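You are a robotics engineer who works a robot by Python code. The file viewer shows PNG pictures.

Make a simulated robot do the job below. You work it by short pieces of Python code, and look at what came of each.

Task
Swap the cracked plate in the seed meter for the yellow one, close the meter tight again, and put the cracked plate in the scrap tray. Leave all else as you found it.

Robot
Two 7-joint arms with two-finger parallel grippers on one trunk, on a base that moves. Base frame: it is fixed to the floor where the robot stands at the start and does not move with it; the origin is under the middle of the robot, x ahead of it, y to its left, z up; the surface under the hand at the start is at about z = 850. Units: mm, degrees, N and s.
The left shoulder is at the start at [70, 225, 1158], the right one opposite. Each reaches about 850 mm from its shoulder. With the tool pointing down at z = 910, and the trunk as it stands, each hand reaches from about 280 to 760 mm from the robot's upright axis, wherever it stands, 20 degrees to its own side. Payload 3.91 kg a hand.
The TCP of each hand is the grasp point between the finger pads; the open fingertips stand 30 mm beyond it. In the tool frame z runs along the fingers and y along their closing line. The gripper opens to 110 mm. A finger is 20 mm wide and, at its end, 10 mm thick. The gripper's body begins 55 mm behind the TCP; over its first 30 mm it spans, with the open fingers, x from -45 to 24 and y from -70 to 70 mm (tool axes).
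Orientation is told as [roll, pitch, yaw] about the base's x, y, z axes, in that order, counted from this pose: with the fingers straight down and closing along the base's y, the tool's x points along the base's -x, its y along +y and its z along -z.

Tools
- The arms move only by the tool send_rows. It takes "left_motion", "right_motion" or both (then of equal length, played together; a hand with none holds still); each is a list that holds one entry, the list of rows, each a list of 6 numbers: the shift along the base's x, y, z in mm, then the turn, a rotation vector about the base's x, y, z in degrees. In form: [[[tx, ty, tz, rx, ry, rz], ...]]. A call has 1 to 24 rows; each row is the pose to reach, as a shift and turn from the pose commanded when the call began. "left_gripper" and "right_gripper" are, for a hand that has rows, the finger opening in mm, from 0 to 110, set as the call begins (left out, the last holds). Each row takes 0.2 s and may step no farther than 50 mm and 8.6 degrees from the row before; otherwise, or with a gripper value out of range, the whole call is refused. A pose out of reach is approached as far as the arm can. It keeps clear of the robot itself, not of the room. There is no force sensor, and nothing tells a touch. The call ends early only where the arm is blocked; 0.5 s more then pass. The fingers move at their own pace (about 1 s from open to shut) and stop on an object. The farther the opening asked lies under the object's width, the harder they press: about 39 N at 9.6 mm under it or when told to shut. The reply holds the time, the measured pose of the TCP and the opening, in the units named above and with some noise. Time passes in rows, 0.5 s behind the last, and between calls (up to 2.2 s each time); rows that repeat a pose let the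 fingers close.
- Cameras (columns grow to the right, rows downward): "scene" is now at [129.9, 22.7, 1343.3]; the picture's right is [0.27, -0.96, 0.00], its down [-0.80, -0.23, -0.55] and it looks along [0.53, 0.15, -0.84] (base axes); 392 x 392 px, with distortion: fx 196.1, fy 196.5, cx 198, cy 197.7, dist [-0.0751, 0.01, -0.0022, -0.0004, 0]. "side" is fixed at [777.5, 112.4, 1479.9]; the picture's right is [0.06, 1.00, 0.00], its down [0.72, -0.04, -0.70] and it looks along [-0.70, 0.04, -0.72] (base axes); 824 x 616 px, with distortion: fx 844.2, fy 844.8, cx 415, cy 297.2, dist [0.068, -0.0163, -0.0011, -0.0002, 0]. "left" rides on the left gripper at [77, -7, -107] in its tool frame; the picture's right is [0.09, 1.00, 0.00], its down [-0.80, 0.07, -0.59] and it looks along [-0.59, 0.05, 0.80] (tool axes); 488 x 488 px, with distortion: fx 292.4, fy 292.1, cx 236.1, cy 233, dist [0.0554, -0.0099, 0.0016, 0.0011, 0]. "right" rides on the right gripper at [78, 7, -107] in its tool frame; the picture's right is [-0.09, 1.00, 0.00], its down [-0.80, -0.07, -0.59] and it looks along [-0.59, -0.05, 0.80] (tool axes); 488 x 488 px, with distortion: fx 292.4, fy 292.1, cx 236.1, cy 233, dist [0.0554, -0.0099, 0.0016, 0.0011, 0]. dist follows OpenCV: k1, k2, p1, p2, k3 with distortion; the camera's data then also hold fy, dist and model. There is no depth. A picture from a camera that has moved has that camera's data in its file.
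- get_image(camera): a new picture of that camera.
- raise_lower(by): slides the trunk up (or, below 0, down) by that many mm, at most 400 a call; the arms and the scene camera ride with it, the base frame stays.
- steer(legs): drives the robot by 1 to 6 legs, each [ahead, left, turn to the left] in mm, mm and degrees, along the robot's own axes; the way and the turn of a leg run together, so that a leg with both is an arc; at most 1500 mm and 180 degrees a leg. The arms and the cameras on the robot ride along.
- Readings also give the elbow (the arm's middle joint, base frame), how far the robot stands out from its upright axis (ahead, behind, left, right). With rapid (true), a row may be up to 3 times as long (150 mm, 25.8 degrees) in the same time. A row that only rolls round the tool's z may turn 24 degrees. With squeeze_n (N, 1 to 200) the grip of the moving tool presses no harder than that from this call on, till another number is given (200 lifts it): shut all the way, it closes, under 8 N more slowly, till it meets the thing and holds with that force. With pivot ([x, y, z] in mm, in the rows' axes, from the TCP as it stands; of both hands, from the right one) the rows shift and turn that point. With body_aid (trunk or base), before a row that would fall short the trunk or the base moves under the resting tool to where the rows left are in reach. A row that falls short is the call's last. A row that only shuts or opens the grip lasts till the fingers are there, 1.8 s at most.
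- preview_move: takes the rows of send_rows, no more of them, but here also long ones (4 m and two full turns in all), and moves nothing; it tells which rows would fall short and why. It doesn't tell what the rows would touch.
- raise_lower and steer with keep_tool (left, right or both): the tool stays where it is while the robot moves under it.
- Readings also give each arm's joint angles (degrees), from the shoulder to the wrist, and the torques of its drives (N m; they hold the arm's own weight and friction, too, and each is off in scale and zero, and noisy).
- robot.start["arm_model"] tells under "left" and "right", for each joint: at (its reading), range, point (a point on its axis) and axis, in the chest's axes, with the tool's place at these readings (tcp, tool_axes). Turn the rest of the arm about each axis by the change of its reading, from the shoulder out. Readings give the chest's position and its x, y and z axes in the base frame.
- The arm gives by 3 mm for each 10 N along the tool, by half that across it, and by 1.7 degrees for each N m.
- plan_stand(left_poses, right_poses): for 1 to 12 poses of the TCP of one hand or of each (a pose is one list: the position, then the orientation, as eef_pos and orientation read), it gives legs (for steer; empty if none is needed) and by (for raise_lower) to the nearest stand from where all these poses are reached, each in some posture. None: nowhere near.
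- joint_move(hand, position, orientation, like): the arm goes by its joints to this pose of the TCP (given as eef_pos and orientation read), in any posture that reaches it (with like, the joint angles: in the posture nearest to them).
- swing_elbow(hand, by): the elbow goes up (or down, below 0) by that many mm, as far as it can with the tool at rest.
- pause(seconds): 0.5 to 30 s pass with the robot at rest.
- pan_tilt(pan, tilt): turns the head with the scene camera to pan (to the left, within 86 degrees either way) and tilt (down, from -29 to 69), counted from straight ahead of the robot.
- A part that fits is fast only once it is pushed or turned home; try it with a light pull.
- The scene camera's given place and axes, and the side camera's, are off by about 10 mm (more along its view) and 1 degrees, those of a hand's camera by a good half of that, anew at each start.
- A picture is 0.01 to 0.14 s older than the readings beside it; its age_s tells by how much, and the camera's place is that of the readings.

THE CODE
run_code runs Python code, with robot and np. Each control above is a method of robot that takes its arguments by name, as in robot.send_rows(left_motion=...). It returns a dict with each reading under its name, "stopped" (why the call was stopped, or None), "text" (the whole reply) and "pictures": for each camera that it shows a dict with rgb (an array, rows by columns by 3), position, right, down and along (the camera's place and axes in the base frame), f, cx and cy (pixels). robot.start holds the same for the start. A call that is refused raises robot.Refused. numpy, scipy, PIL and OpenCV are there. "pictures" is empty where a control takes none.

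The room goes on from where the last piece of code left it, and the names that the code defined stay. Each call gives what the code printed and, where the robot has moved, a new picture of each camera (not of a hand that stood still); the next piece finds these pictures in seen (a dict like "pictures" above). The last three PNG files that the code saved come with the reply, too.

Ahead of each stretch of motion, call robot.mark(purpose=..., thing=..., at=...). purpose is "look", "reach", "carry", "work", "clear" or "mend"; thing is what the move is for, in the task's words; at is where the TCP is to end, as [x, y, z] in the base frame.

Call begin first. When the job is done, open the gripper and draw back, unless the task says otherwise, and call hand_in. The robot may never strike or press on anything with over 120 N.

Request:
begin()

```text
The code runs in /workdir/runs/start0.
time: 0.0
left_eef_pos: [405.6, 309.4, 1100.6]
left_orientation: [0.0, 0.0, 0.1]
left_finger_gap: 109.9
left_joint angles: [-10.4, 135.7, 27.6, 114.1, -78.2, 44.9, 134.8]
left_joint torques: [9.07, 6.55, 6.33, -5.98, -0.01, 0.04, 0.01]
left_elbow: [126.2, 428.3, 1372.6]
right_eef_pos: [303.5, -45.5, 1130.0]
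right_orientation: [0.0, 0.0, -0.1]
right_finger_gap: 110.0
right_joint angles: [141.0, 26.4, -90.2, 121.4, -83.6, 50.5, -172.0]
right_joint torques: [9.13, 0.82, 5.02, -8.51, -0.01, 0.02, 0.0]
right_elbow: [247.6, -340.9, 1372.4]
trunk travel left (down, up): [-653.0, 287.0]
robot x, y, heading: [-0.2, 1.3, -0.0]
stands out: [458.0, 265.0, 510.0, 397.0]
chest position: [4.6, 1.4, 1158.4]
chest axes: [[1.0, 0.0, -0.003], [0.0, 1.0, -0.001], [0.003, 0.001, 1.0]]
head pan, tilt: [15.7, 56.5]
at 0 s; pictures: scene, right, left, side
```

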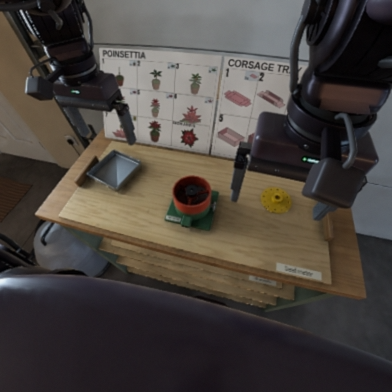

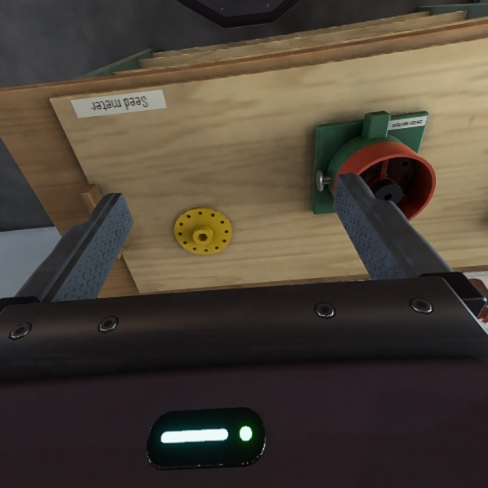

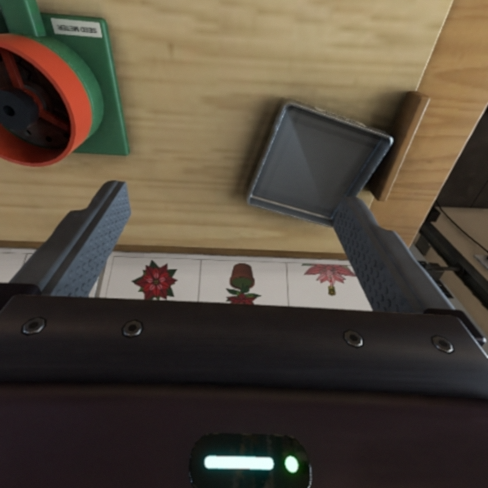

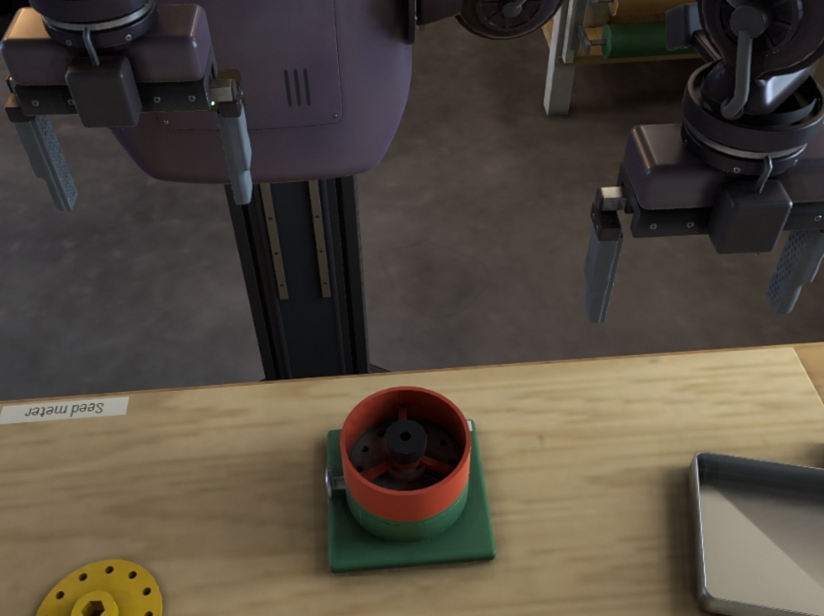

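```python
import cv2, json
from PIL import Image
print(robot.start.keys())
for k,p in robot.start['pictures'].items():
    print(k,{a:b for a,b in p.items() if a!='rgb'})
print(robot.start['arm_model'])
def crop(p,box,s,name):
    im=Image.fromarray(p['rgb'].astype(np.uint8)).crop(box)
    im=im.resize((int(im.width*s),int(im.height*s)),Image.BICUBIC); im.save(name)
P0=robot.start['pictures']
crop(P0['side'],(300,370,520,590),4.5,'a.png')
crop(P0['right'],(290,90,450,250),6,'b.png')
crop(P0['left'],(0,0,180,180),5,'c.png')
```

```text
dict_keys(['stopped', 'text', 'time', 'left_eef_pos', 'left_orientation', 'left_finger_gap', 'left_joint angles', 'left_joint torques', 'left_elbow', 'right_eef_pos', 'right_orientation', 'right_finger_gap', 'right_joint angles', 'right_joint torques', 'right_elbow', 'trunk travel left (down, up)', 'robot x, y, heading', 'stands out', 'chest position', 'chest axes', 'head pan, tilt', 'pictures', 'arm_model'])
scene {'position': array([ 129.9,   22.7, 1343.3]), 'right': array([ 2.714e-01, -9.625e-01,  1.000e-04]), 'down': array([-0.8043, -0.2268, -0.5492]), 'along': array([ 0.5286,  0.1489, -0.8357]), 'f': 196.1, 'cx': 198.0, 'cy': 197.7, 'fy': 196.5, 'dist': array([-0.0751,  0.01  , -0.0022, -0.0004,  0.    ]), 'model': 'radial', 'age_s': 0.067}
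right {'position': array([ 226.5,  -39. , 1236.9]), 'right': array([ 8.87e-02,  9.96e-01, -4.00e-04]), 'down': array([ 0.8013, -0.0711,  0.5941]), 'along': array([ 0.5917, -0.053 , -0.8044]), 'f': 292.4, 'cx': 236.1, 'cy': 233.0, 'fy': 292.1, 'dist': array([ 0.0554, -0.0099,  0.0016,  0.0011,  0.    ]), 'model': 'radial', 'age_s': 0.062}
left {'position': array([ 327.3,  302.1, 1208.1]), 'right': array([-0.0883,  0.9961, -0.002 ]), 'down': array([0.8011, 0.0722, 0.5941]), 'along': array([ 0.5919,  0.0509, -0.8044]), 'f': 292.4, 'cx': 236.1, 'cy': 233.0, 'fy': 292.1, 'dist': array([ 0.0554, -0.0099,  0.0016,  0.0011,  0.    ]), 'model': 'radial', 'age_s': 0.088}
side {'position': array([ 777.5,  112.4, 1479.9]), 'right': array([0.059 , 0.9983, 0.    ]), 'down': array([ 0.7152, -0.0423, -0.6976]), 'along': array([-0.6964,  0.0412, -0.7164]), 'f': 844.2, 'cx': 415.0, 'cy': 297.2, 'fy': 844.8, 'dist': array([ 0.068 , -0.0163, -0.0011, -0.0002,  0.    ]), 'model': 'radial', 'age_s': 0.088}
{'left': {'at': [-10.38, 135.7, 27.56, 114.11, -78.2, 44.92, 134.83], 'range': [[-66.0, 170.0], [-23.0, 147.0], [-147.0, 147.0], [2.0, 144.0], [-84.0, 84.0], [-115.0, 115.0], [-172.0, 172.0]], 'point': [[66.5, 153.9, 0.5], [66.5, 223.9, 0.6], [77.9, 286.7, 64.1], [123.2, 426.6, 215.3], [360.2, 269.2, 189.2], [397.8, 306.8, 136.3], [398.1, 306.9, 81.3]], 'axis': [[0.0, -1.0, -0.001], [0.9842, 0.0002, -0.1772], [-0.1268, -0.6978, -0.705], [0.3456, 0.6351, -0.6908], [-0.4955, -0.5016, -0.7091], [-0.7093, 0.7049, -0.0029], [-0.0051, -0.001, 1.0]], 'slides': [False, False, False, False, False, False, False], 'tcp': [398.8, 307.0, -53.7], 'tool_axes': [[-1.0, -0.0001, -0.0051], [-0.0001, 1.0, 0.001], [0.0051, 0.001, -1.0]]}, 'right': {'at': [140.99, 26.38, -90.2, 121.4, -83.64, 50.45, -172.04], 'range':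 [[-66.0, 170.0], [-23.0, 147.0], [-147.0, 147.0], [2.0, 144.0], [-84.0, 84.0], [-115.0, 115.0], [-172.0, 172.0]], 'point': [[66.5, -156.1, 0.2], [66.5, -226.1, 0.2], [117.1, -266.2, 62.9], [240.7, -341.7, 216.3], [238.2, -56.1, 212.1], [295.8, -48.0, 164.7], [296.1, -47.9, 109.7]], 'axis': [[0.0, -1.0, -0.001], [0.7789, 0.0006, -0.6271], [0.5618, -0.445, 0.6974], [-0.7779, 0.0025, 0.6283], [0.6261, 0.0868, 0.7749], [-0.1385, 0.9904, 0.0009], [0.0058, 0.0018, -1.0]], 'slides': [False, False, False, False, False, False, False], 'tcp': [296.9, -47.6, -25.3], 'tool_axes': [[-1.0, -0.0001, -0.0058], [-0.0001, 1.0, 0.0018], [0.0058, 0.0018, -1.0]]}}
at 0 s; pictures: a.png, b.png, c.png
```

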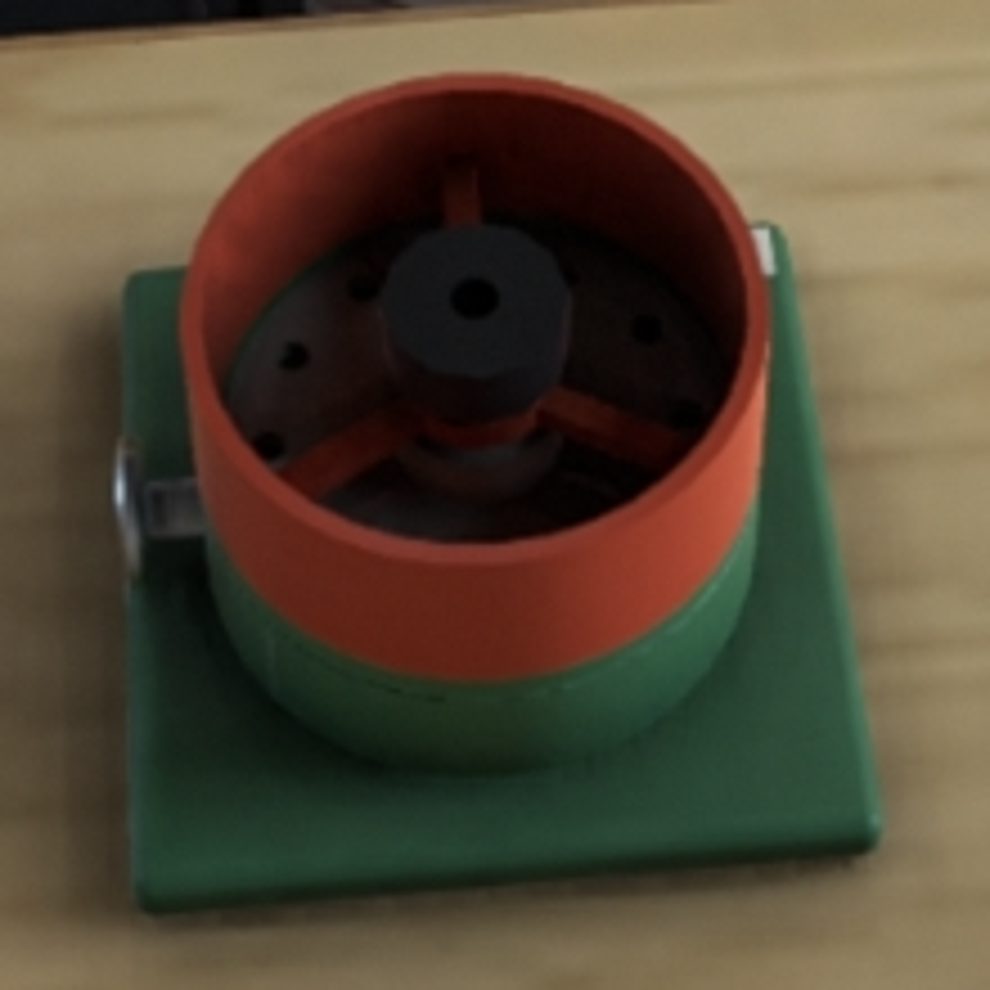

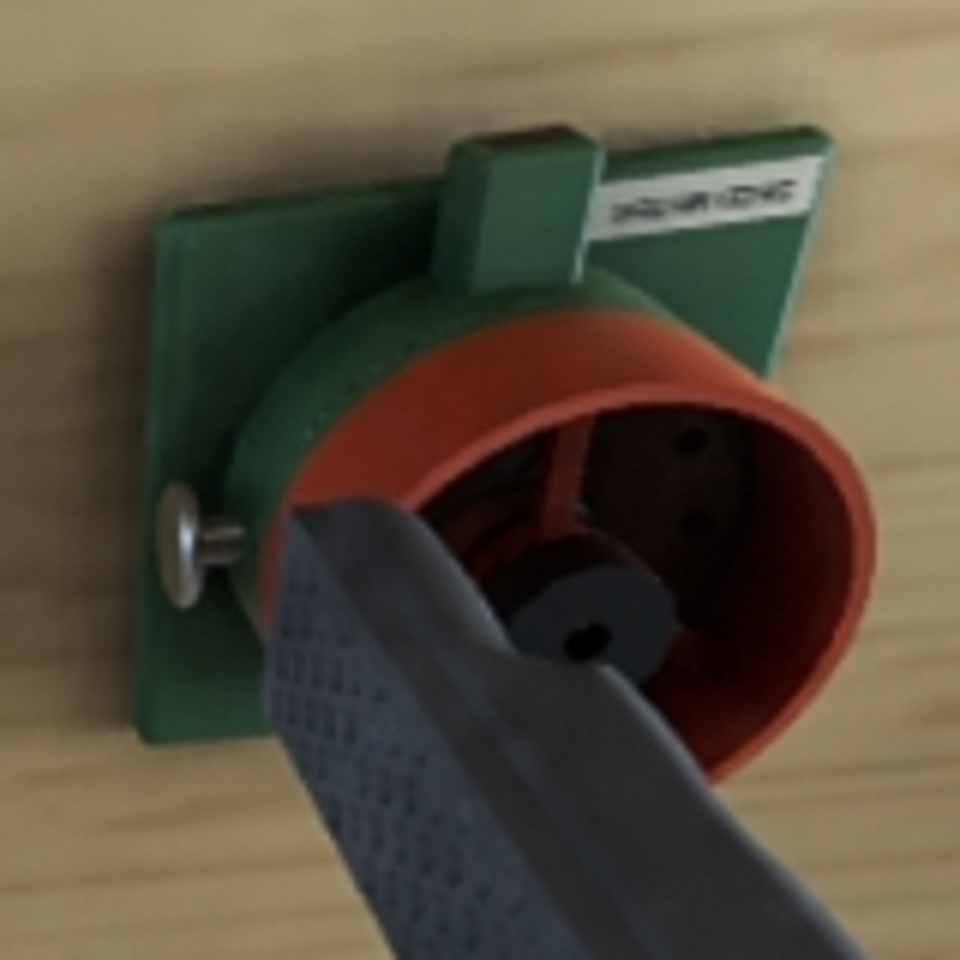

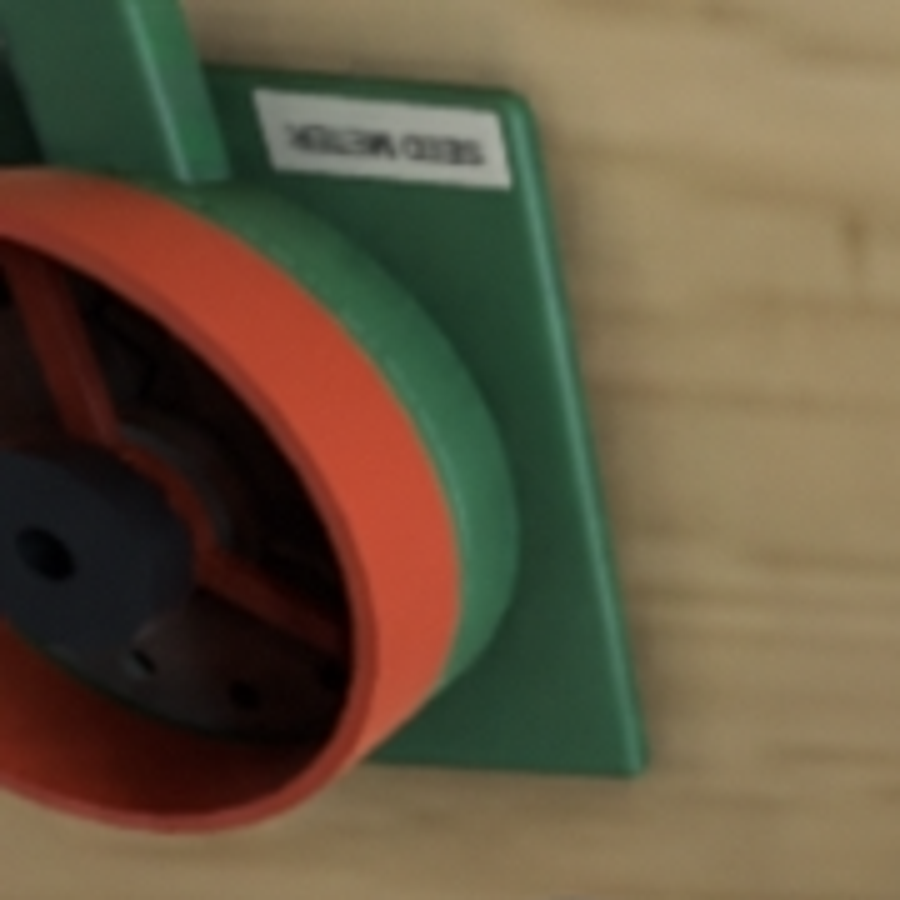

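```python
def grab(cam,n=6):
    ps=[]
    for i in range(n):
        r=robot.get_image(camera=cam)
        ps.append(r['pictures'][cam])
    p=dict(ps[-1]); p['rgb']=np.mean([q['rgb'].astype(float) for q in ps],0)
    for k in ('position','right','down','along'):
        p[k]=np.mean([q[k] for q in ps],0)
    return p
A0={c:grab(c,8) for c in ('scene','side','left','right')}
def crop(p,box,s,name,gamma=1.0,grid=0):
    a=np.clip(p['rgb'].astype(float),0,255)
    a=(255*(a/255)**gamma).astype(np.uint8)
    im=Image.fromarray(a).crop(box)
    im=im.resize((int(im.width*s),int(im.height*s)),Image.BICUBIC)
    if grid:
        a=np.array(im)
        for x in range((box[0]//grid+1)*grid,box[2],grid):
            X=int((x-box[0]+.5)*s); cv2.line(a,(X,0),(X,8),(0,255,255),1); cv2.putText(a,str(x),(X-12,20),0,0.4,(0,255,255),1)
        for y in range((box[1]//grid+1)*grid,box[3],grid):
            Y=int((y-box[1]+.5)*s); cv2.line(a,(0,Y),(8,Y),(0,255,255),1); cv2.putText(a,str(y),(10,Y+4),0,0.4,(0,255,255),1)
        im=Image.fromarray(a)
    im.save(name)
crop(A0['side'],(320,380,500,580),5,'a.png',0.6,10)
crop(A0['side'],(20,540,180,616),6,'b.png',0.8,10)
crop(A0['right'],(165,195,245,265),12,'c.png',0.8,10)
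print(robot.get_image(camera='side')['text'])
```

```text
taken
at 0 s; pictures: a.png, b.png, c.png
```

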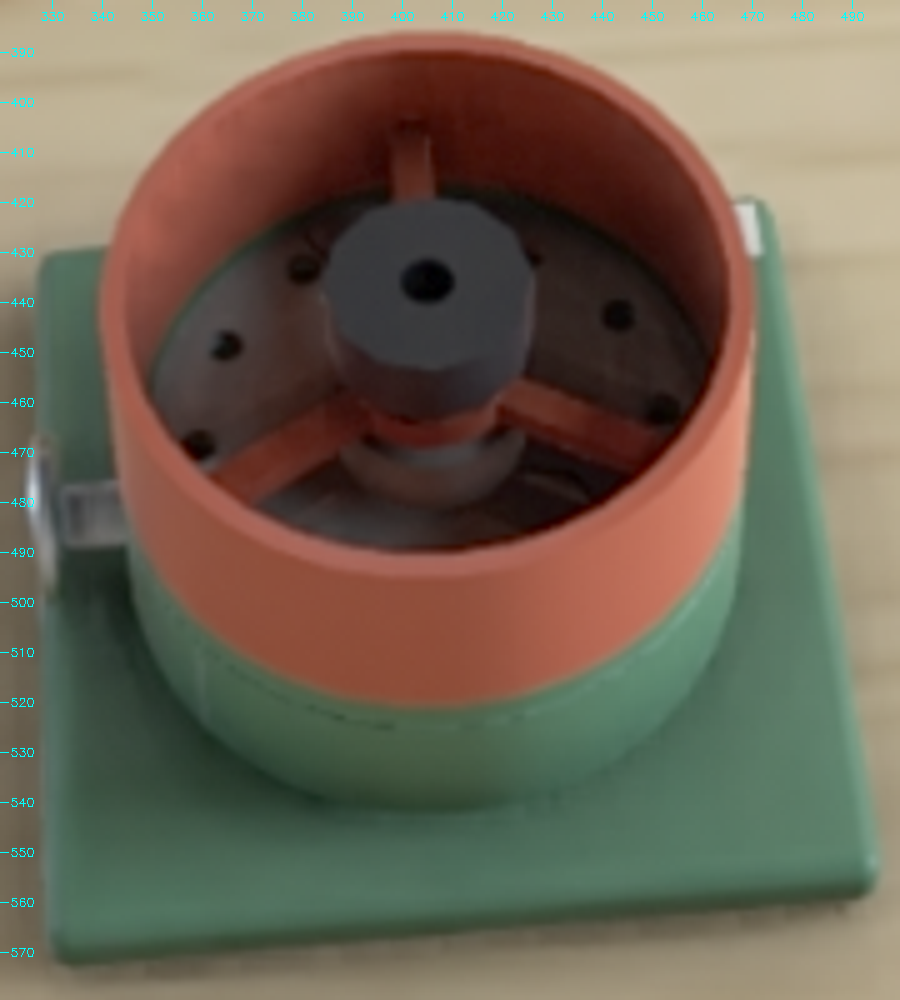

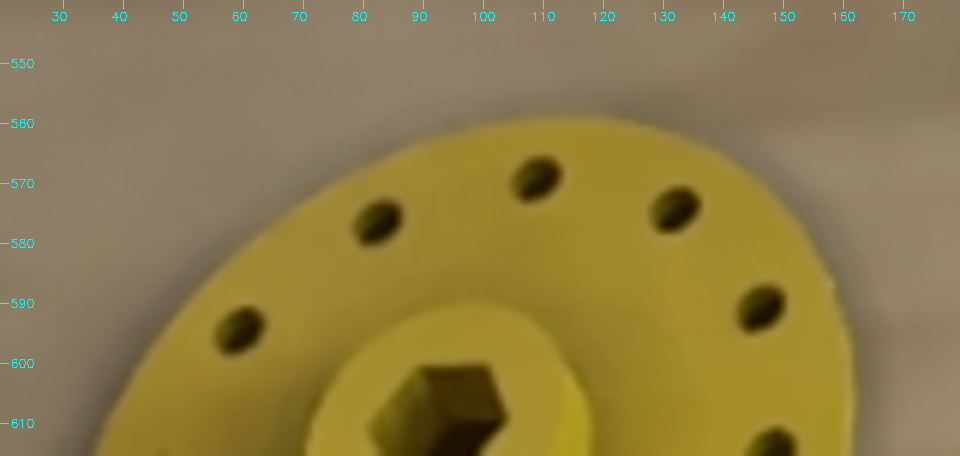

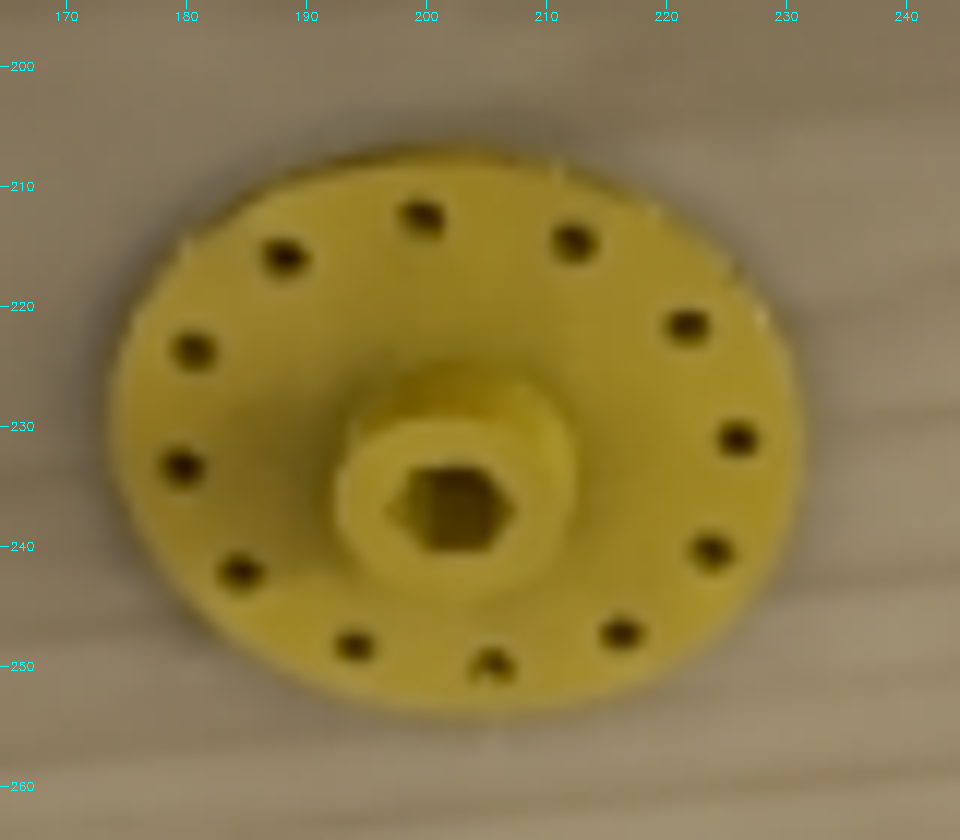

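```python
crop(A0['scene'],(70,130,340,290),3.7,'a.png',0.8,10)
crop(A0['right'],(305,100,445,230),7,'b.png',0.6,10)
crop(A0['left'],(0,0,150,180),6,'c.png',0.6,10)
```

```text
at 0 s; pictures: a.png, b.png, c.png
```

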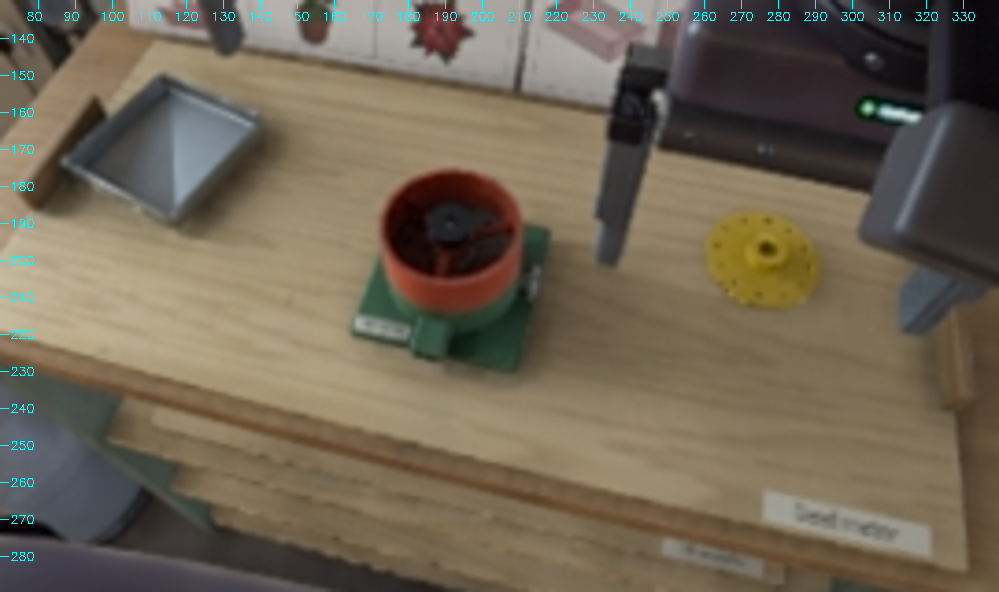

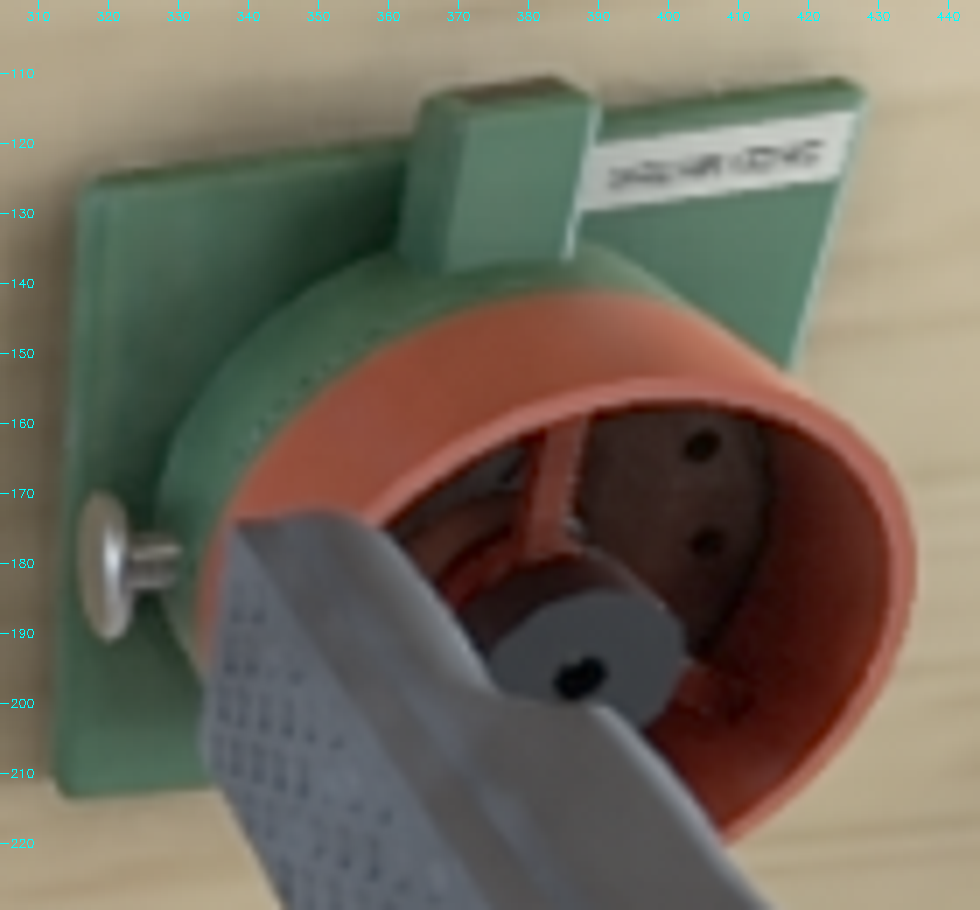

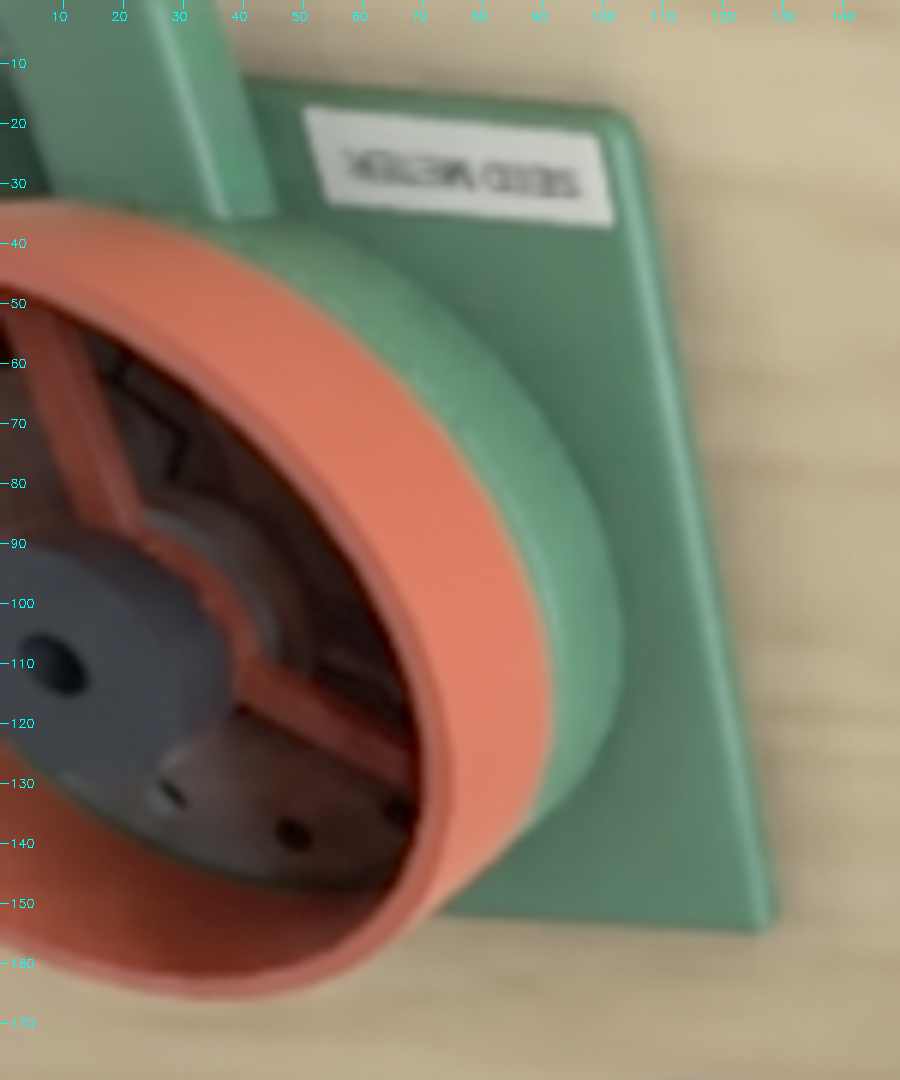

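```python
from scipy.spatial.transform import Rotation as Rot
from scipy.optimize import least_squares
np.set_printoptions(precision=2,suppress=True,linewidth=160)
def Kd(p): return np.array([[p['f'],0,p['cx']],[0,p['fy'],p['cy']],[0,0,1.]]),np.array(p['dist'],float)
def Rc(p):
    M=np.array([p['right'],p['down'],p['along']]).T
    u,s,vt=np.linalg.svd(M); return u@vt
def ray(p,uv):
    K,d=Kd(p); n=cv2.undistortPointsIter(np.array(uv,float).reshape(-1,1,2),K,d,None,None,(3,50,1e-9)).reshape(-1,2)
    v=np.c_[n,np.ones(len(n))]@Rc(p).T
    v/=np.linalg.norm(v,axis=1)[:,None]
    return v if np.ndim(uv)>1 else v[0]
def proj(p,X):
    K,d=Kd(p); Xc=(np.atleast_2d(X)-p['position'])@Rc(p)
    x=Xc[:,0]/Xc[:,2]; y=Xc[:,1]/Xc[:,2]; r2=x*x+y*y
    k=1+d[0]*r2+d[1]*r2*r2+d[4]*r2**3
    u=x*k+2*d[2]*x*y+d[3]*(r2+2*x*x); v=y*k+d[2]*(r2+2*y*y)+2*d[3]*x*y
    o=np.c_[u*K[0,0]+K[0,2],v*K[1,1]+K[1,2]]
    return o if np.ndim(X)>1 else o[0]
def onz(p,uv,z):
    v=np.atleast_2d(ray(p,uv)); t=(z-p['position'][2])/v[:,2]
    o=p['position']+v*t[:,None]
    return o if np.ndim(uv)>1 else o[0]
def tri(obs):
    A=np.zeros((3,3));b=np.zeros(3)
    for p,uv in obs:
        v=ray(p,uv); M=np.eye(3)-np.outer(v,v); A+=M; b+=M@p['position']
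    X=np.linalg.solve(A,b)
    return X,[np.round(proj(p,X)-uv,1) for p,uv in obs]
S,C,L,R=A0['side'],A0['scene'],A0['left'],A0['right']
print('nut',tri([(S,(405,435.7)),(R,(387.5,196.2)),(L,(8.5,110.3)),(C,(191.3,190.3))]))
print('nut LR',tri([(R,(387.5,196.2)),(L,(8.5,110.3))]))
print('yellow hub',tri([(S,(92.5,610)),(R,(202.1,236.9)),(C,(277,197))]))
print('label corner',tri([(R,(426.3,115)),(L,(99.5,21.5)),(S,(470,420.5))]))
print('base far left',tri([(S,(494.5,557)),(L,(127,153))]))
print('base far right',tri([(S,(331,570)),(R,(313,213)),(C,(218,191.5))]))
crop(A0['side'],(0,330,824,616),1.5,'a.png',0.8,50)
crop(A0['left'],(220,70,460,260),4,'b.png',0.8,10)
crop(A0['side'],(670,440,824,616),5,'c.png',0.8,10)
```

```text
nut (array([405.85, 119.75, 942.82]), [array([-9.2,  4.1]), array([ 3.4, -0.6]), array([ 1.2, -6.8]), array([-0.7, -2.1])])
nut LR (array([409.66, 116.92, 941.44]), [array([-0.5,  1.9]), array([ 0.4, -2.7])])
yellow hub (array([ 491.92, -111.79,  875.09]), [array([-9.3,  0.3]), array([ 2.4, -2. ]), array([-0.7, -0.6])])
label corner (array([344.08, 179.79, 872.41]), [array([5.7, 0.3]), array([ 1.8, -2.5]), array([-7.4,  3.6])])
base far left (array([468.88, 188.79, 875.41]), [array([-3.8, -1.8]), array([2.7, 1.3])])
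base far right (array([470.37,  58.96, 865.55]), [array([-9.2,  2.7]), array([ 3.2, -1.5]), array([-0.7, -0.4])])
at 0 s; pictures: a.png, b.png, c.png
```

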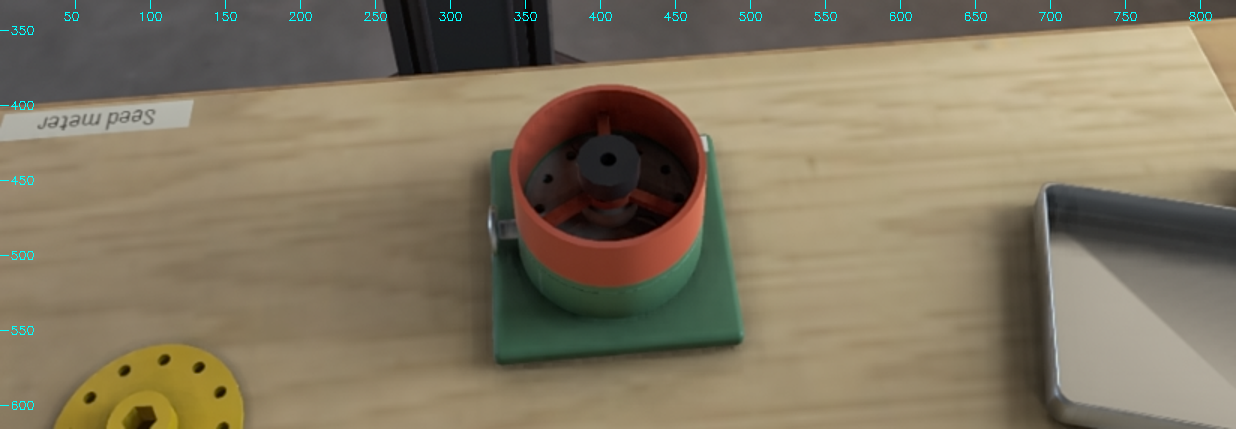

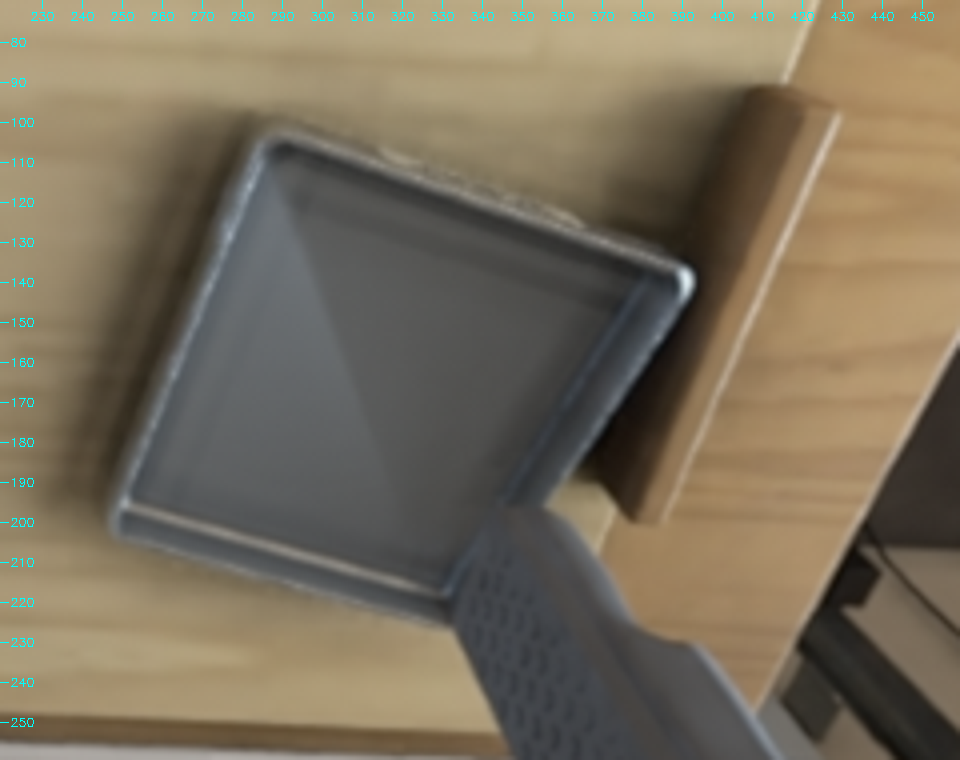

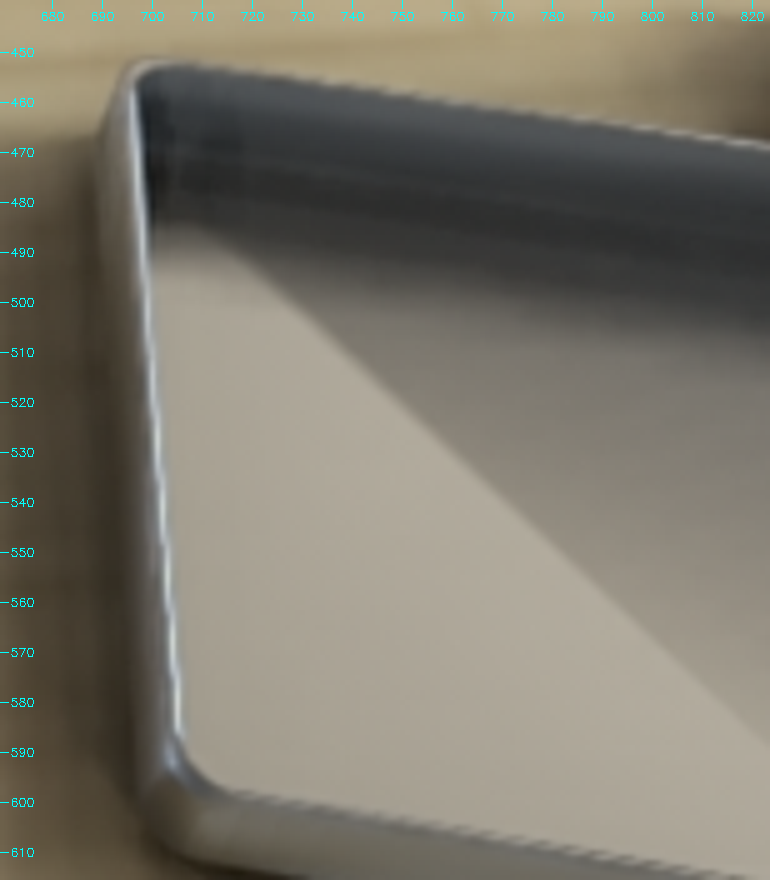

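```python
crop(A0['side'],(0,90,280,230),4,'a.png',0.6,10)
crop(A0['side'],(570,200,824,340),4,'b.png',0.6,10)
crop(A0['right'],(0,150,488,340),2.5,'c.png',0.7,20)
def Rtool(o):
    R0=np.diag([-1.,1,-1])
    return Rot.from_euler('xyz',o,degrees=True).as_matrix()@R0
st=robot.start
for h in ('left','right'):
    T=np.array(st[h+'_eef_pos']);Rt=Rtool(st[h+'_orientation'])
    pts=np.array([[x,y,30] for y in(-65,-55,55,65) for x in (-10,10)])
    W=T+pts@Rt.T
    print(h); print(np.c_[pts,proj(S,W),proj(A0[h],W),proj(C,W)])
```

```text
left
[[-10.   -65.    30.   584.75 329.79 116.42 205.43 134.19 136.26]
 [ 10.   -65.    30.   578.7  307.52 110.03 171.26 129.9  142.4 ]
 [-10.   -55.    30.   600.04 329.1  135.31 206.86 130.   135.49]
 [ 10.   -55.    30.   593.61 306.86 130.51 173.01 125.62 141.59]
 [-10.    55.    30.   768.53 321.61 332.87 221.49  86.84 127.76]
 [ 10.    55.    30.   757.86 299.57 343.85 189.97  81.71 133.36]
 [-10.    65.    30.   783.92 320.93 350.48 222.77  83.19 127.12]
 [ 10.    65.    30.   772.85 298.91 362.86 191.37  78.   132.68]]
right
[[-10.   -65.    30.    50.45 213.13 123.09 221.28 318.72 208.57]
 [ 10.   -65.    30.    57.31 194.69 110.76 189.58 319.42 220.33]
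 [-10.   -55.    30.    65.56 212.68 140.72 220.01 311.97 207.02]
 [ 10.   -55.    30.    72.05 194.28 129.8  188.17 312.43 218.7 ]
 [-10.    55.    30.   228.32 207.56 339.99 205.33 238.95 190.37]
 [ 10.    55.    30.   230.96 189.53 345.1  170.95 236.75 201.05]
 [-10.    65.    30.   242.84 207.08 359.19 203.89 232.51 188.92]
 [ 10.    65.    30.   245.15 189.08 365.95 169.16 230.09 199.49]]
at 0 s; pictures: a.png, b.png, c.png
```

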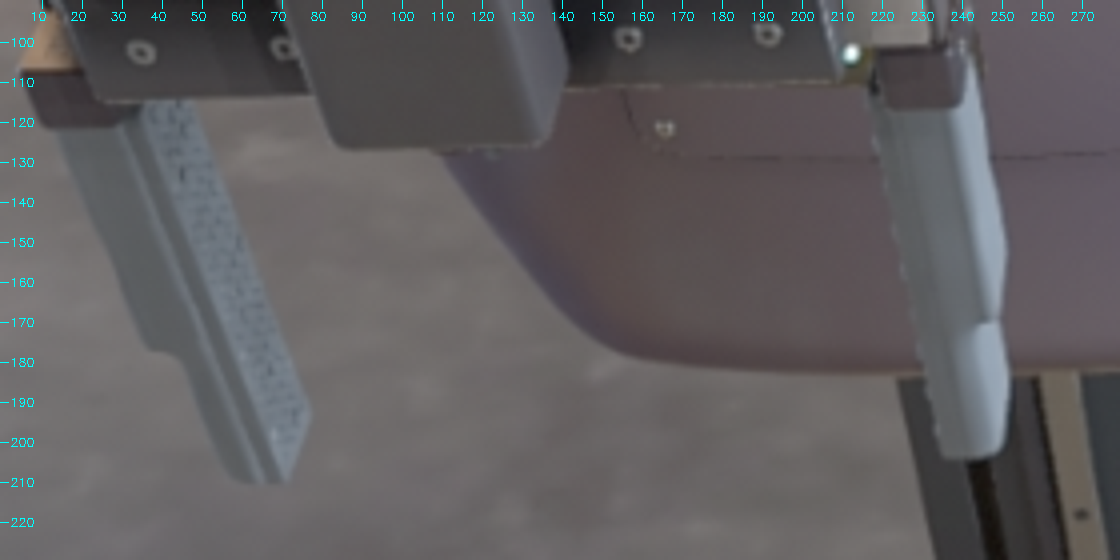

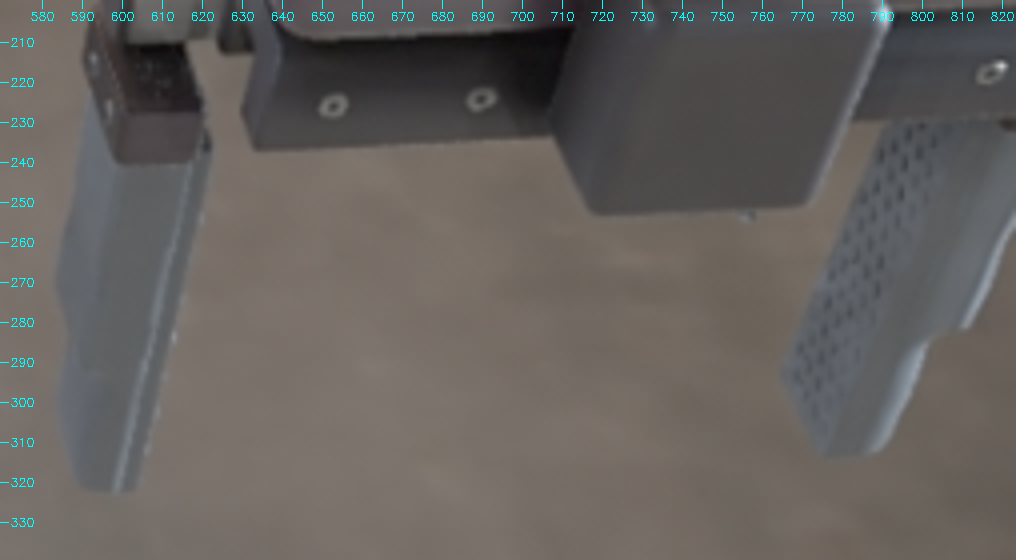

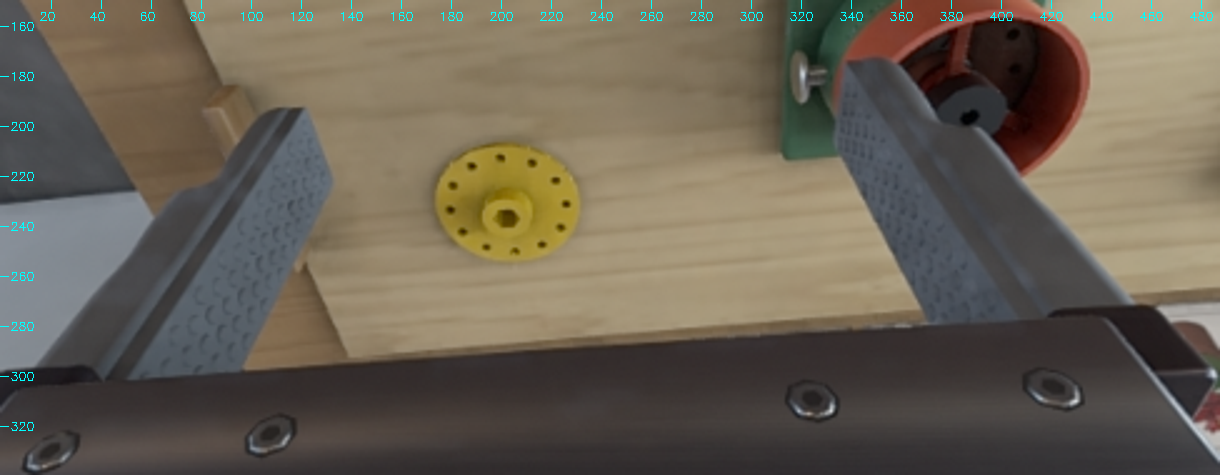

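```python
def mont(items,name,h=12,s=10,cols=4,gamma=0.6):
    tiles=[]
    for it in items:
        p,uv=it[0],it[1]
        u0,v0=int(round(uv[0])),int(round(uv[1]))
        a=np.clip(p['rgb'].astype(np.float32),0,255)
        a=cv2.copyMakeBorder(a,h+60,h+60,h+60,h+60,cv2.BORDER_CONSTANT)
        t=a[v0+60:v0+60+2*h+1,u0+60:u0+60+2*h+1]
        t=(t/255)**gamma; lo,hi=t.min(),t.max(); t=(t-lo)/(hi-lo+1e-6)*255
        t=np.clip(cv2.resize(t,None,fx=s,fy=s,interpolation=cv2.INTER_CUBIC),0,255).astype(np.uint8).copy()
        for k in range(-h,h+1):
            X=int((k+h+.5)*s)
            if (u0+k)%5==0: cv2.line(t,(X,0),(X,6),(0,255,255),1); cv2.putText(t,str(u0+k),(X-10,16),0,0.33,(0,255,255),1)
            if (v0+k)%5==0: cv2.line(t,(0,X),(6,X),(0,255,255),1); cv2.putText(t,str(v0+k),(8,X+3),0,0.33,(0,255,255),1)
        for q in ([uv]+list(it[2:])):
            X=int(round((q[0]-u0+h+.5)*s-.5));Y=int(round((q[1]-v0+h+.5)*s-.5))
            cv2.drawMarker(t,(X,Y),(255,0,255),cv2.MARKER_CROSS,9,1)
        tiles.append(cv2.copyMakeBorder(t,1,1,1,1,cv2.BORDER_CONSTANT,value=(255,255,255)))
    while len(tiles)%cols: tiles.append(np.zeros_like(tiles[0]))
    Image.fromarray(np.vstack([np.hstack(tiles[i:i+cols]) for i in range(0,len(tiles),cols)])).save(name)
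mont([(R,(120.5,192.5)),(R,(132.5,222)),(R,(338.5,174)),(R,(333.5,206)),
      (L,(126,181)),(L,(131,212)),(L,(345,197)),(L,(333,226)),
      (S,(77.3,192.5)),(S,(71,210)),(S,(234.5,204)),(S,(603,322)),(S,(765,293)),(S,(775,314)),(C,(236,200)),(C,(313,218))],'a.png')
mont([(R,(20.3,330.3)),(R,(108,323.8)),(R,(324.3,310)),(R,(420.7,305)),
      (L,(33,326)),(L,(132,328)),(L,(353,339)),(L,(442,344)),
      (S,(35,102.5)),(S,(70.5,101.5)),(S,(156.5,99)),(S,(191.5,98)),(S,(652.7,226)),(S,(689.7,224.3)),(S,(817,217.7)),(S,(405,435.7))],'b.png',h=14,s=9)
```

```text
at 0 s; pictures: a.png, b.png
```

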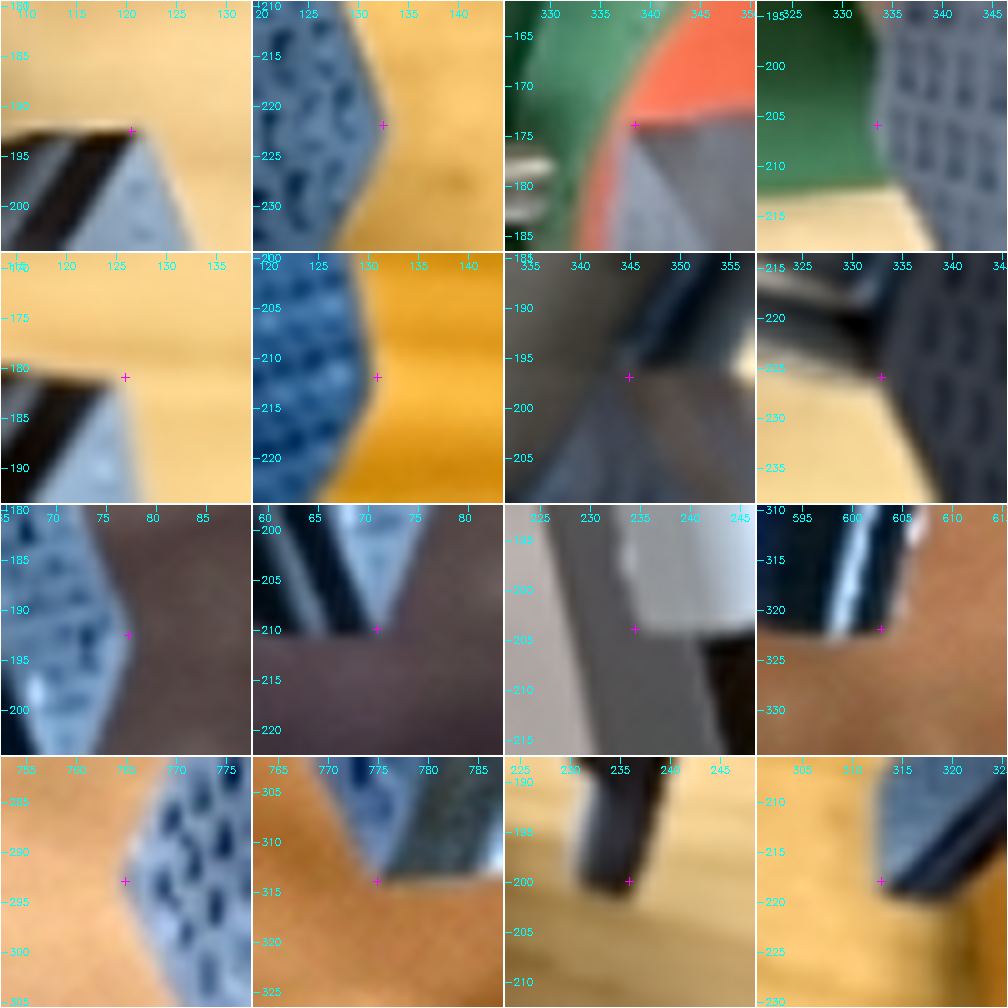

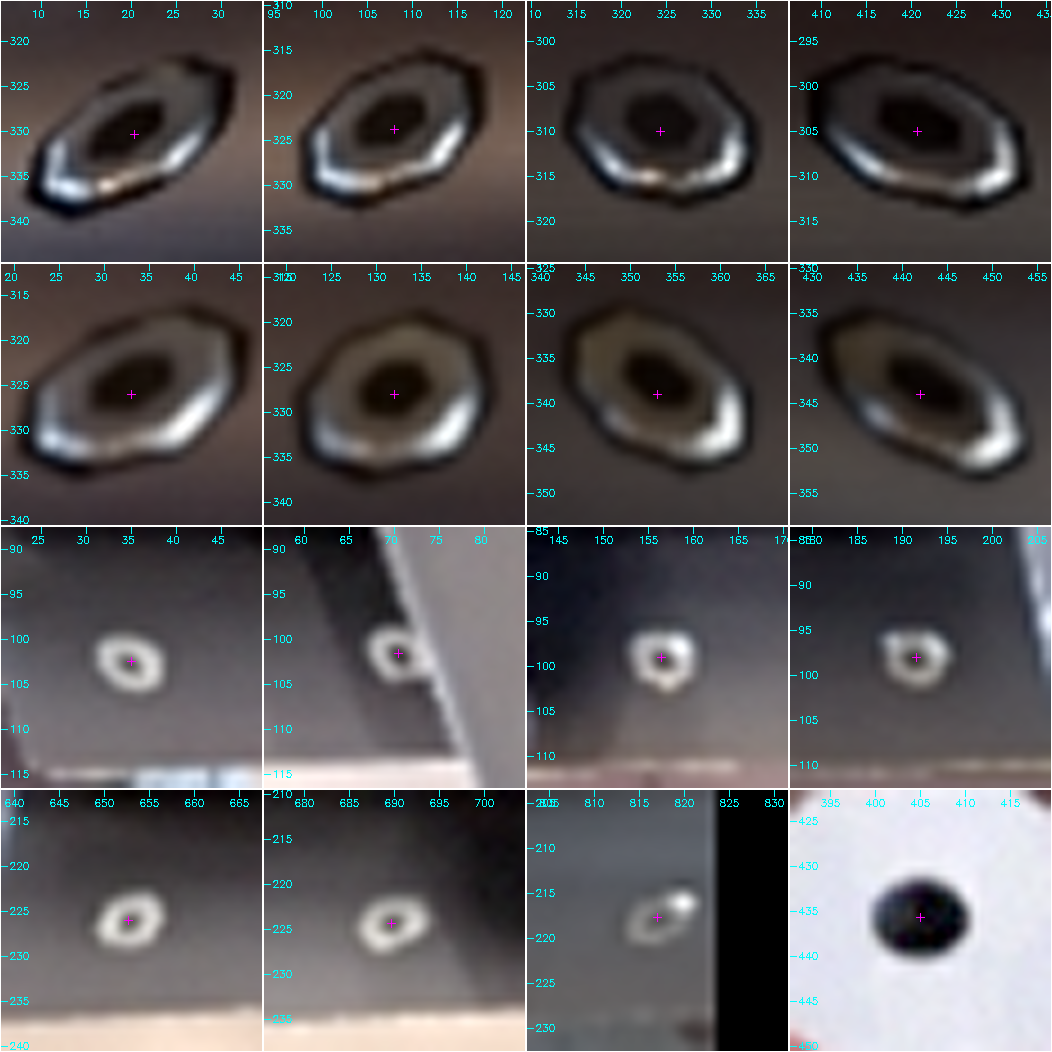

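```python
def blob(p,uv,r=4,dark=True):
    g=p['rgb'].astype(float).mean(2); u,v=uv
    for it in range(4):
        u0,v0=int(round(u)),int(round(v))
        ys,xs=np.mgrid[max(0,v0-r-1):min(g.shape[0],v0+r+2),max(0,u0-r-1):min(g.shape[1],u0+r+2)]
        t=g[ys,xs]; m=(xs-u)**2+(ys-v)**2<=r*r
        if not dark: t=-t
        bg=np.percentile(t[m],75); mn=t[m].min()
        w=np.clip((bg-0.25*(bg-mn))-t,0,None)*m
        u,v=(w*xs).sum()/w.sum(),(w*ys).sum()/w.sum()
    return np.array([u,v])
yR=[(199.7,212.6),(212.3,214.7),(221.8,221.7),(226,231),(223.8,240.5),(216.3,247.3),(205.5,249.7),(194,248.3),(184.5,242.2),(179.7,233.4),(180.7,223.8),(188.2,215.9)]
yR=np.array([blob(R,q,3) for q in yR])
yS=np.array([blob(S,q,7) for q in [(59.5,594.6),(82.5,576.5),(109,569.2),(132,574.4),(146.4,590.8)]])
print(np.c_[yR,onz(R,yR,860)]); print(np.c_[yS,onz(S,yS,860)])
gS=np.array([blob(S,q,5) for q in [(380.3,433.5),(365,448.7),(443.3,442.5)]]+[(359.5,468.3),(452.3,461.5)])
gR=np.array([blob(R,q,4) for q in [(405,163.2),(405.6,177)]])
gL=np.array([(28.3,132),blob(L,(48.5,138.3),5),(66,134.7)])
for p,g in ((S,gS),(R,gR),(L,gL)): print(np.c_[g,onz(p,g,898)])
mont([(R,(71,100)),(R,(162,90)),(R,(165,108)),(R,(78,118)),
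      (S,(3,406)),(S,(128,396)),(S,(126,414)),(S,(793,348)),
      (C,(276,262.5)),(C,(321,271)),(C,(321,280)),(C,(276,271)),
      (R,(426.3,115)),(R,(424.3,125.7)),(L,(99.5,21.5)),(L,(102,37.3))],'a.png')
mont([(S,(470,420.5)),(S,(472,430.5)),(R,(50,97)),(C,(330.5,283)),(R,(139,292)),(C,(112,141)),(R,(387.5,196.2)),(L,(8.5,110.3)),(C,(191.3,190.3)),(C,(277,197)),(R,(202.1,236.9)),(S,(92.5,610))],'b.png')
```

```text
[[ 199.8   212.71  460.52 -115.52  860.  ]
 [ 212.36  214.75  465.88  -96.97  860.  ]
 [ 221.81  221.75  480.04  -84.08  860.  ]
 [ 226.    231.13  498.62  -79.56  860.  ]
 [ 223.81  240.49  517.13  -85.18  860.  ]
 [ 216.31  247.33  530.35  -99.23  860.  ]
 [ 205.7   249.92  534.32 -117.63  860.  ]
 [ 194.07  248.4   529.31 -136.41  860.  ]
 [ 184.64  242.14  514.8  -149.45  860.  ]
 [ 179.75  233.5   496.72 -153.85  860.  ]
 [ 180.74  223.86  478.33 -148.51  860.  ]
 [ 188.25  215.96  464.81 -134.11  860.  ]]
[[  59.8   594.78  471.42 -137.4   860.  ]
 [  82.83  576.74  458.25 -123.53  860.  ]
 [ 109.18  569.49  453.78 -104.82  860.  ]
 [ 132.3   574.59  459.24  -86.46  860.  ]
 [ 146.54  591.11  473.28  -73.4   860.  ]]
[[380.84 432.97 367.27 108.23 898.  ]
 [365.26 449.01 382.28  95.05 898.  ]
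 [443.16 442.65 379.89 159.12 898.  ]
 [359.5  468.3  400.31  90.13 898.  ]
 [452.3  461.5  398.38 164.99 898.  ]]
[[404.76 163.29 389.43 150.06 898.  ]
 [405.79 177.54 408.77 156.06 898.  ]]
[[ 28.3  132.   445.51  97.08 898.  ]
 [ 48.71 138.7  450.5  115.38 898.  ]
 [ 66.   134.7  444.38 134.1  898.  ]]
at 0 s; pictures: a.png, b.png
```

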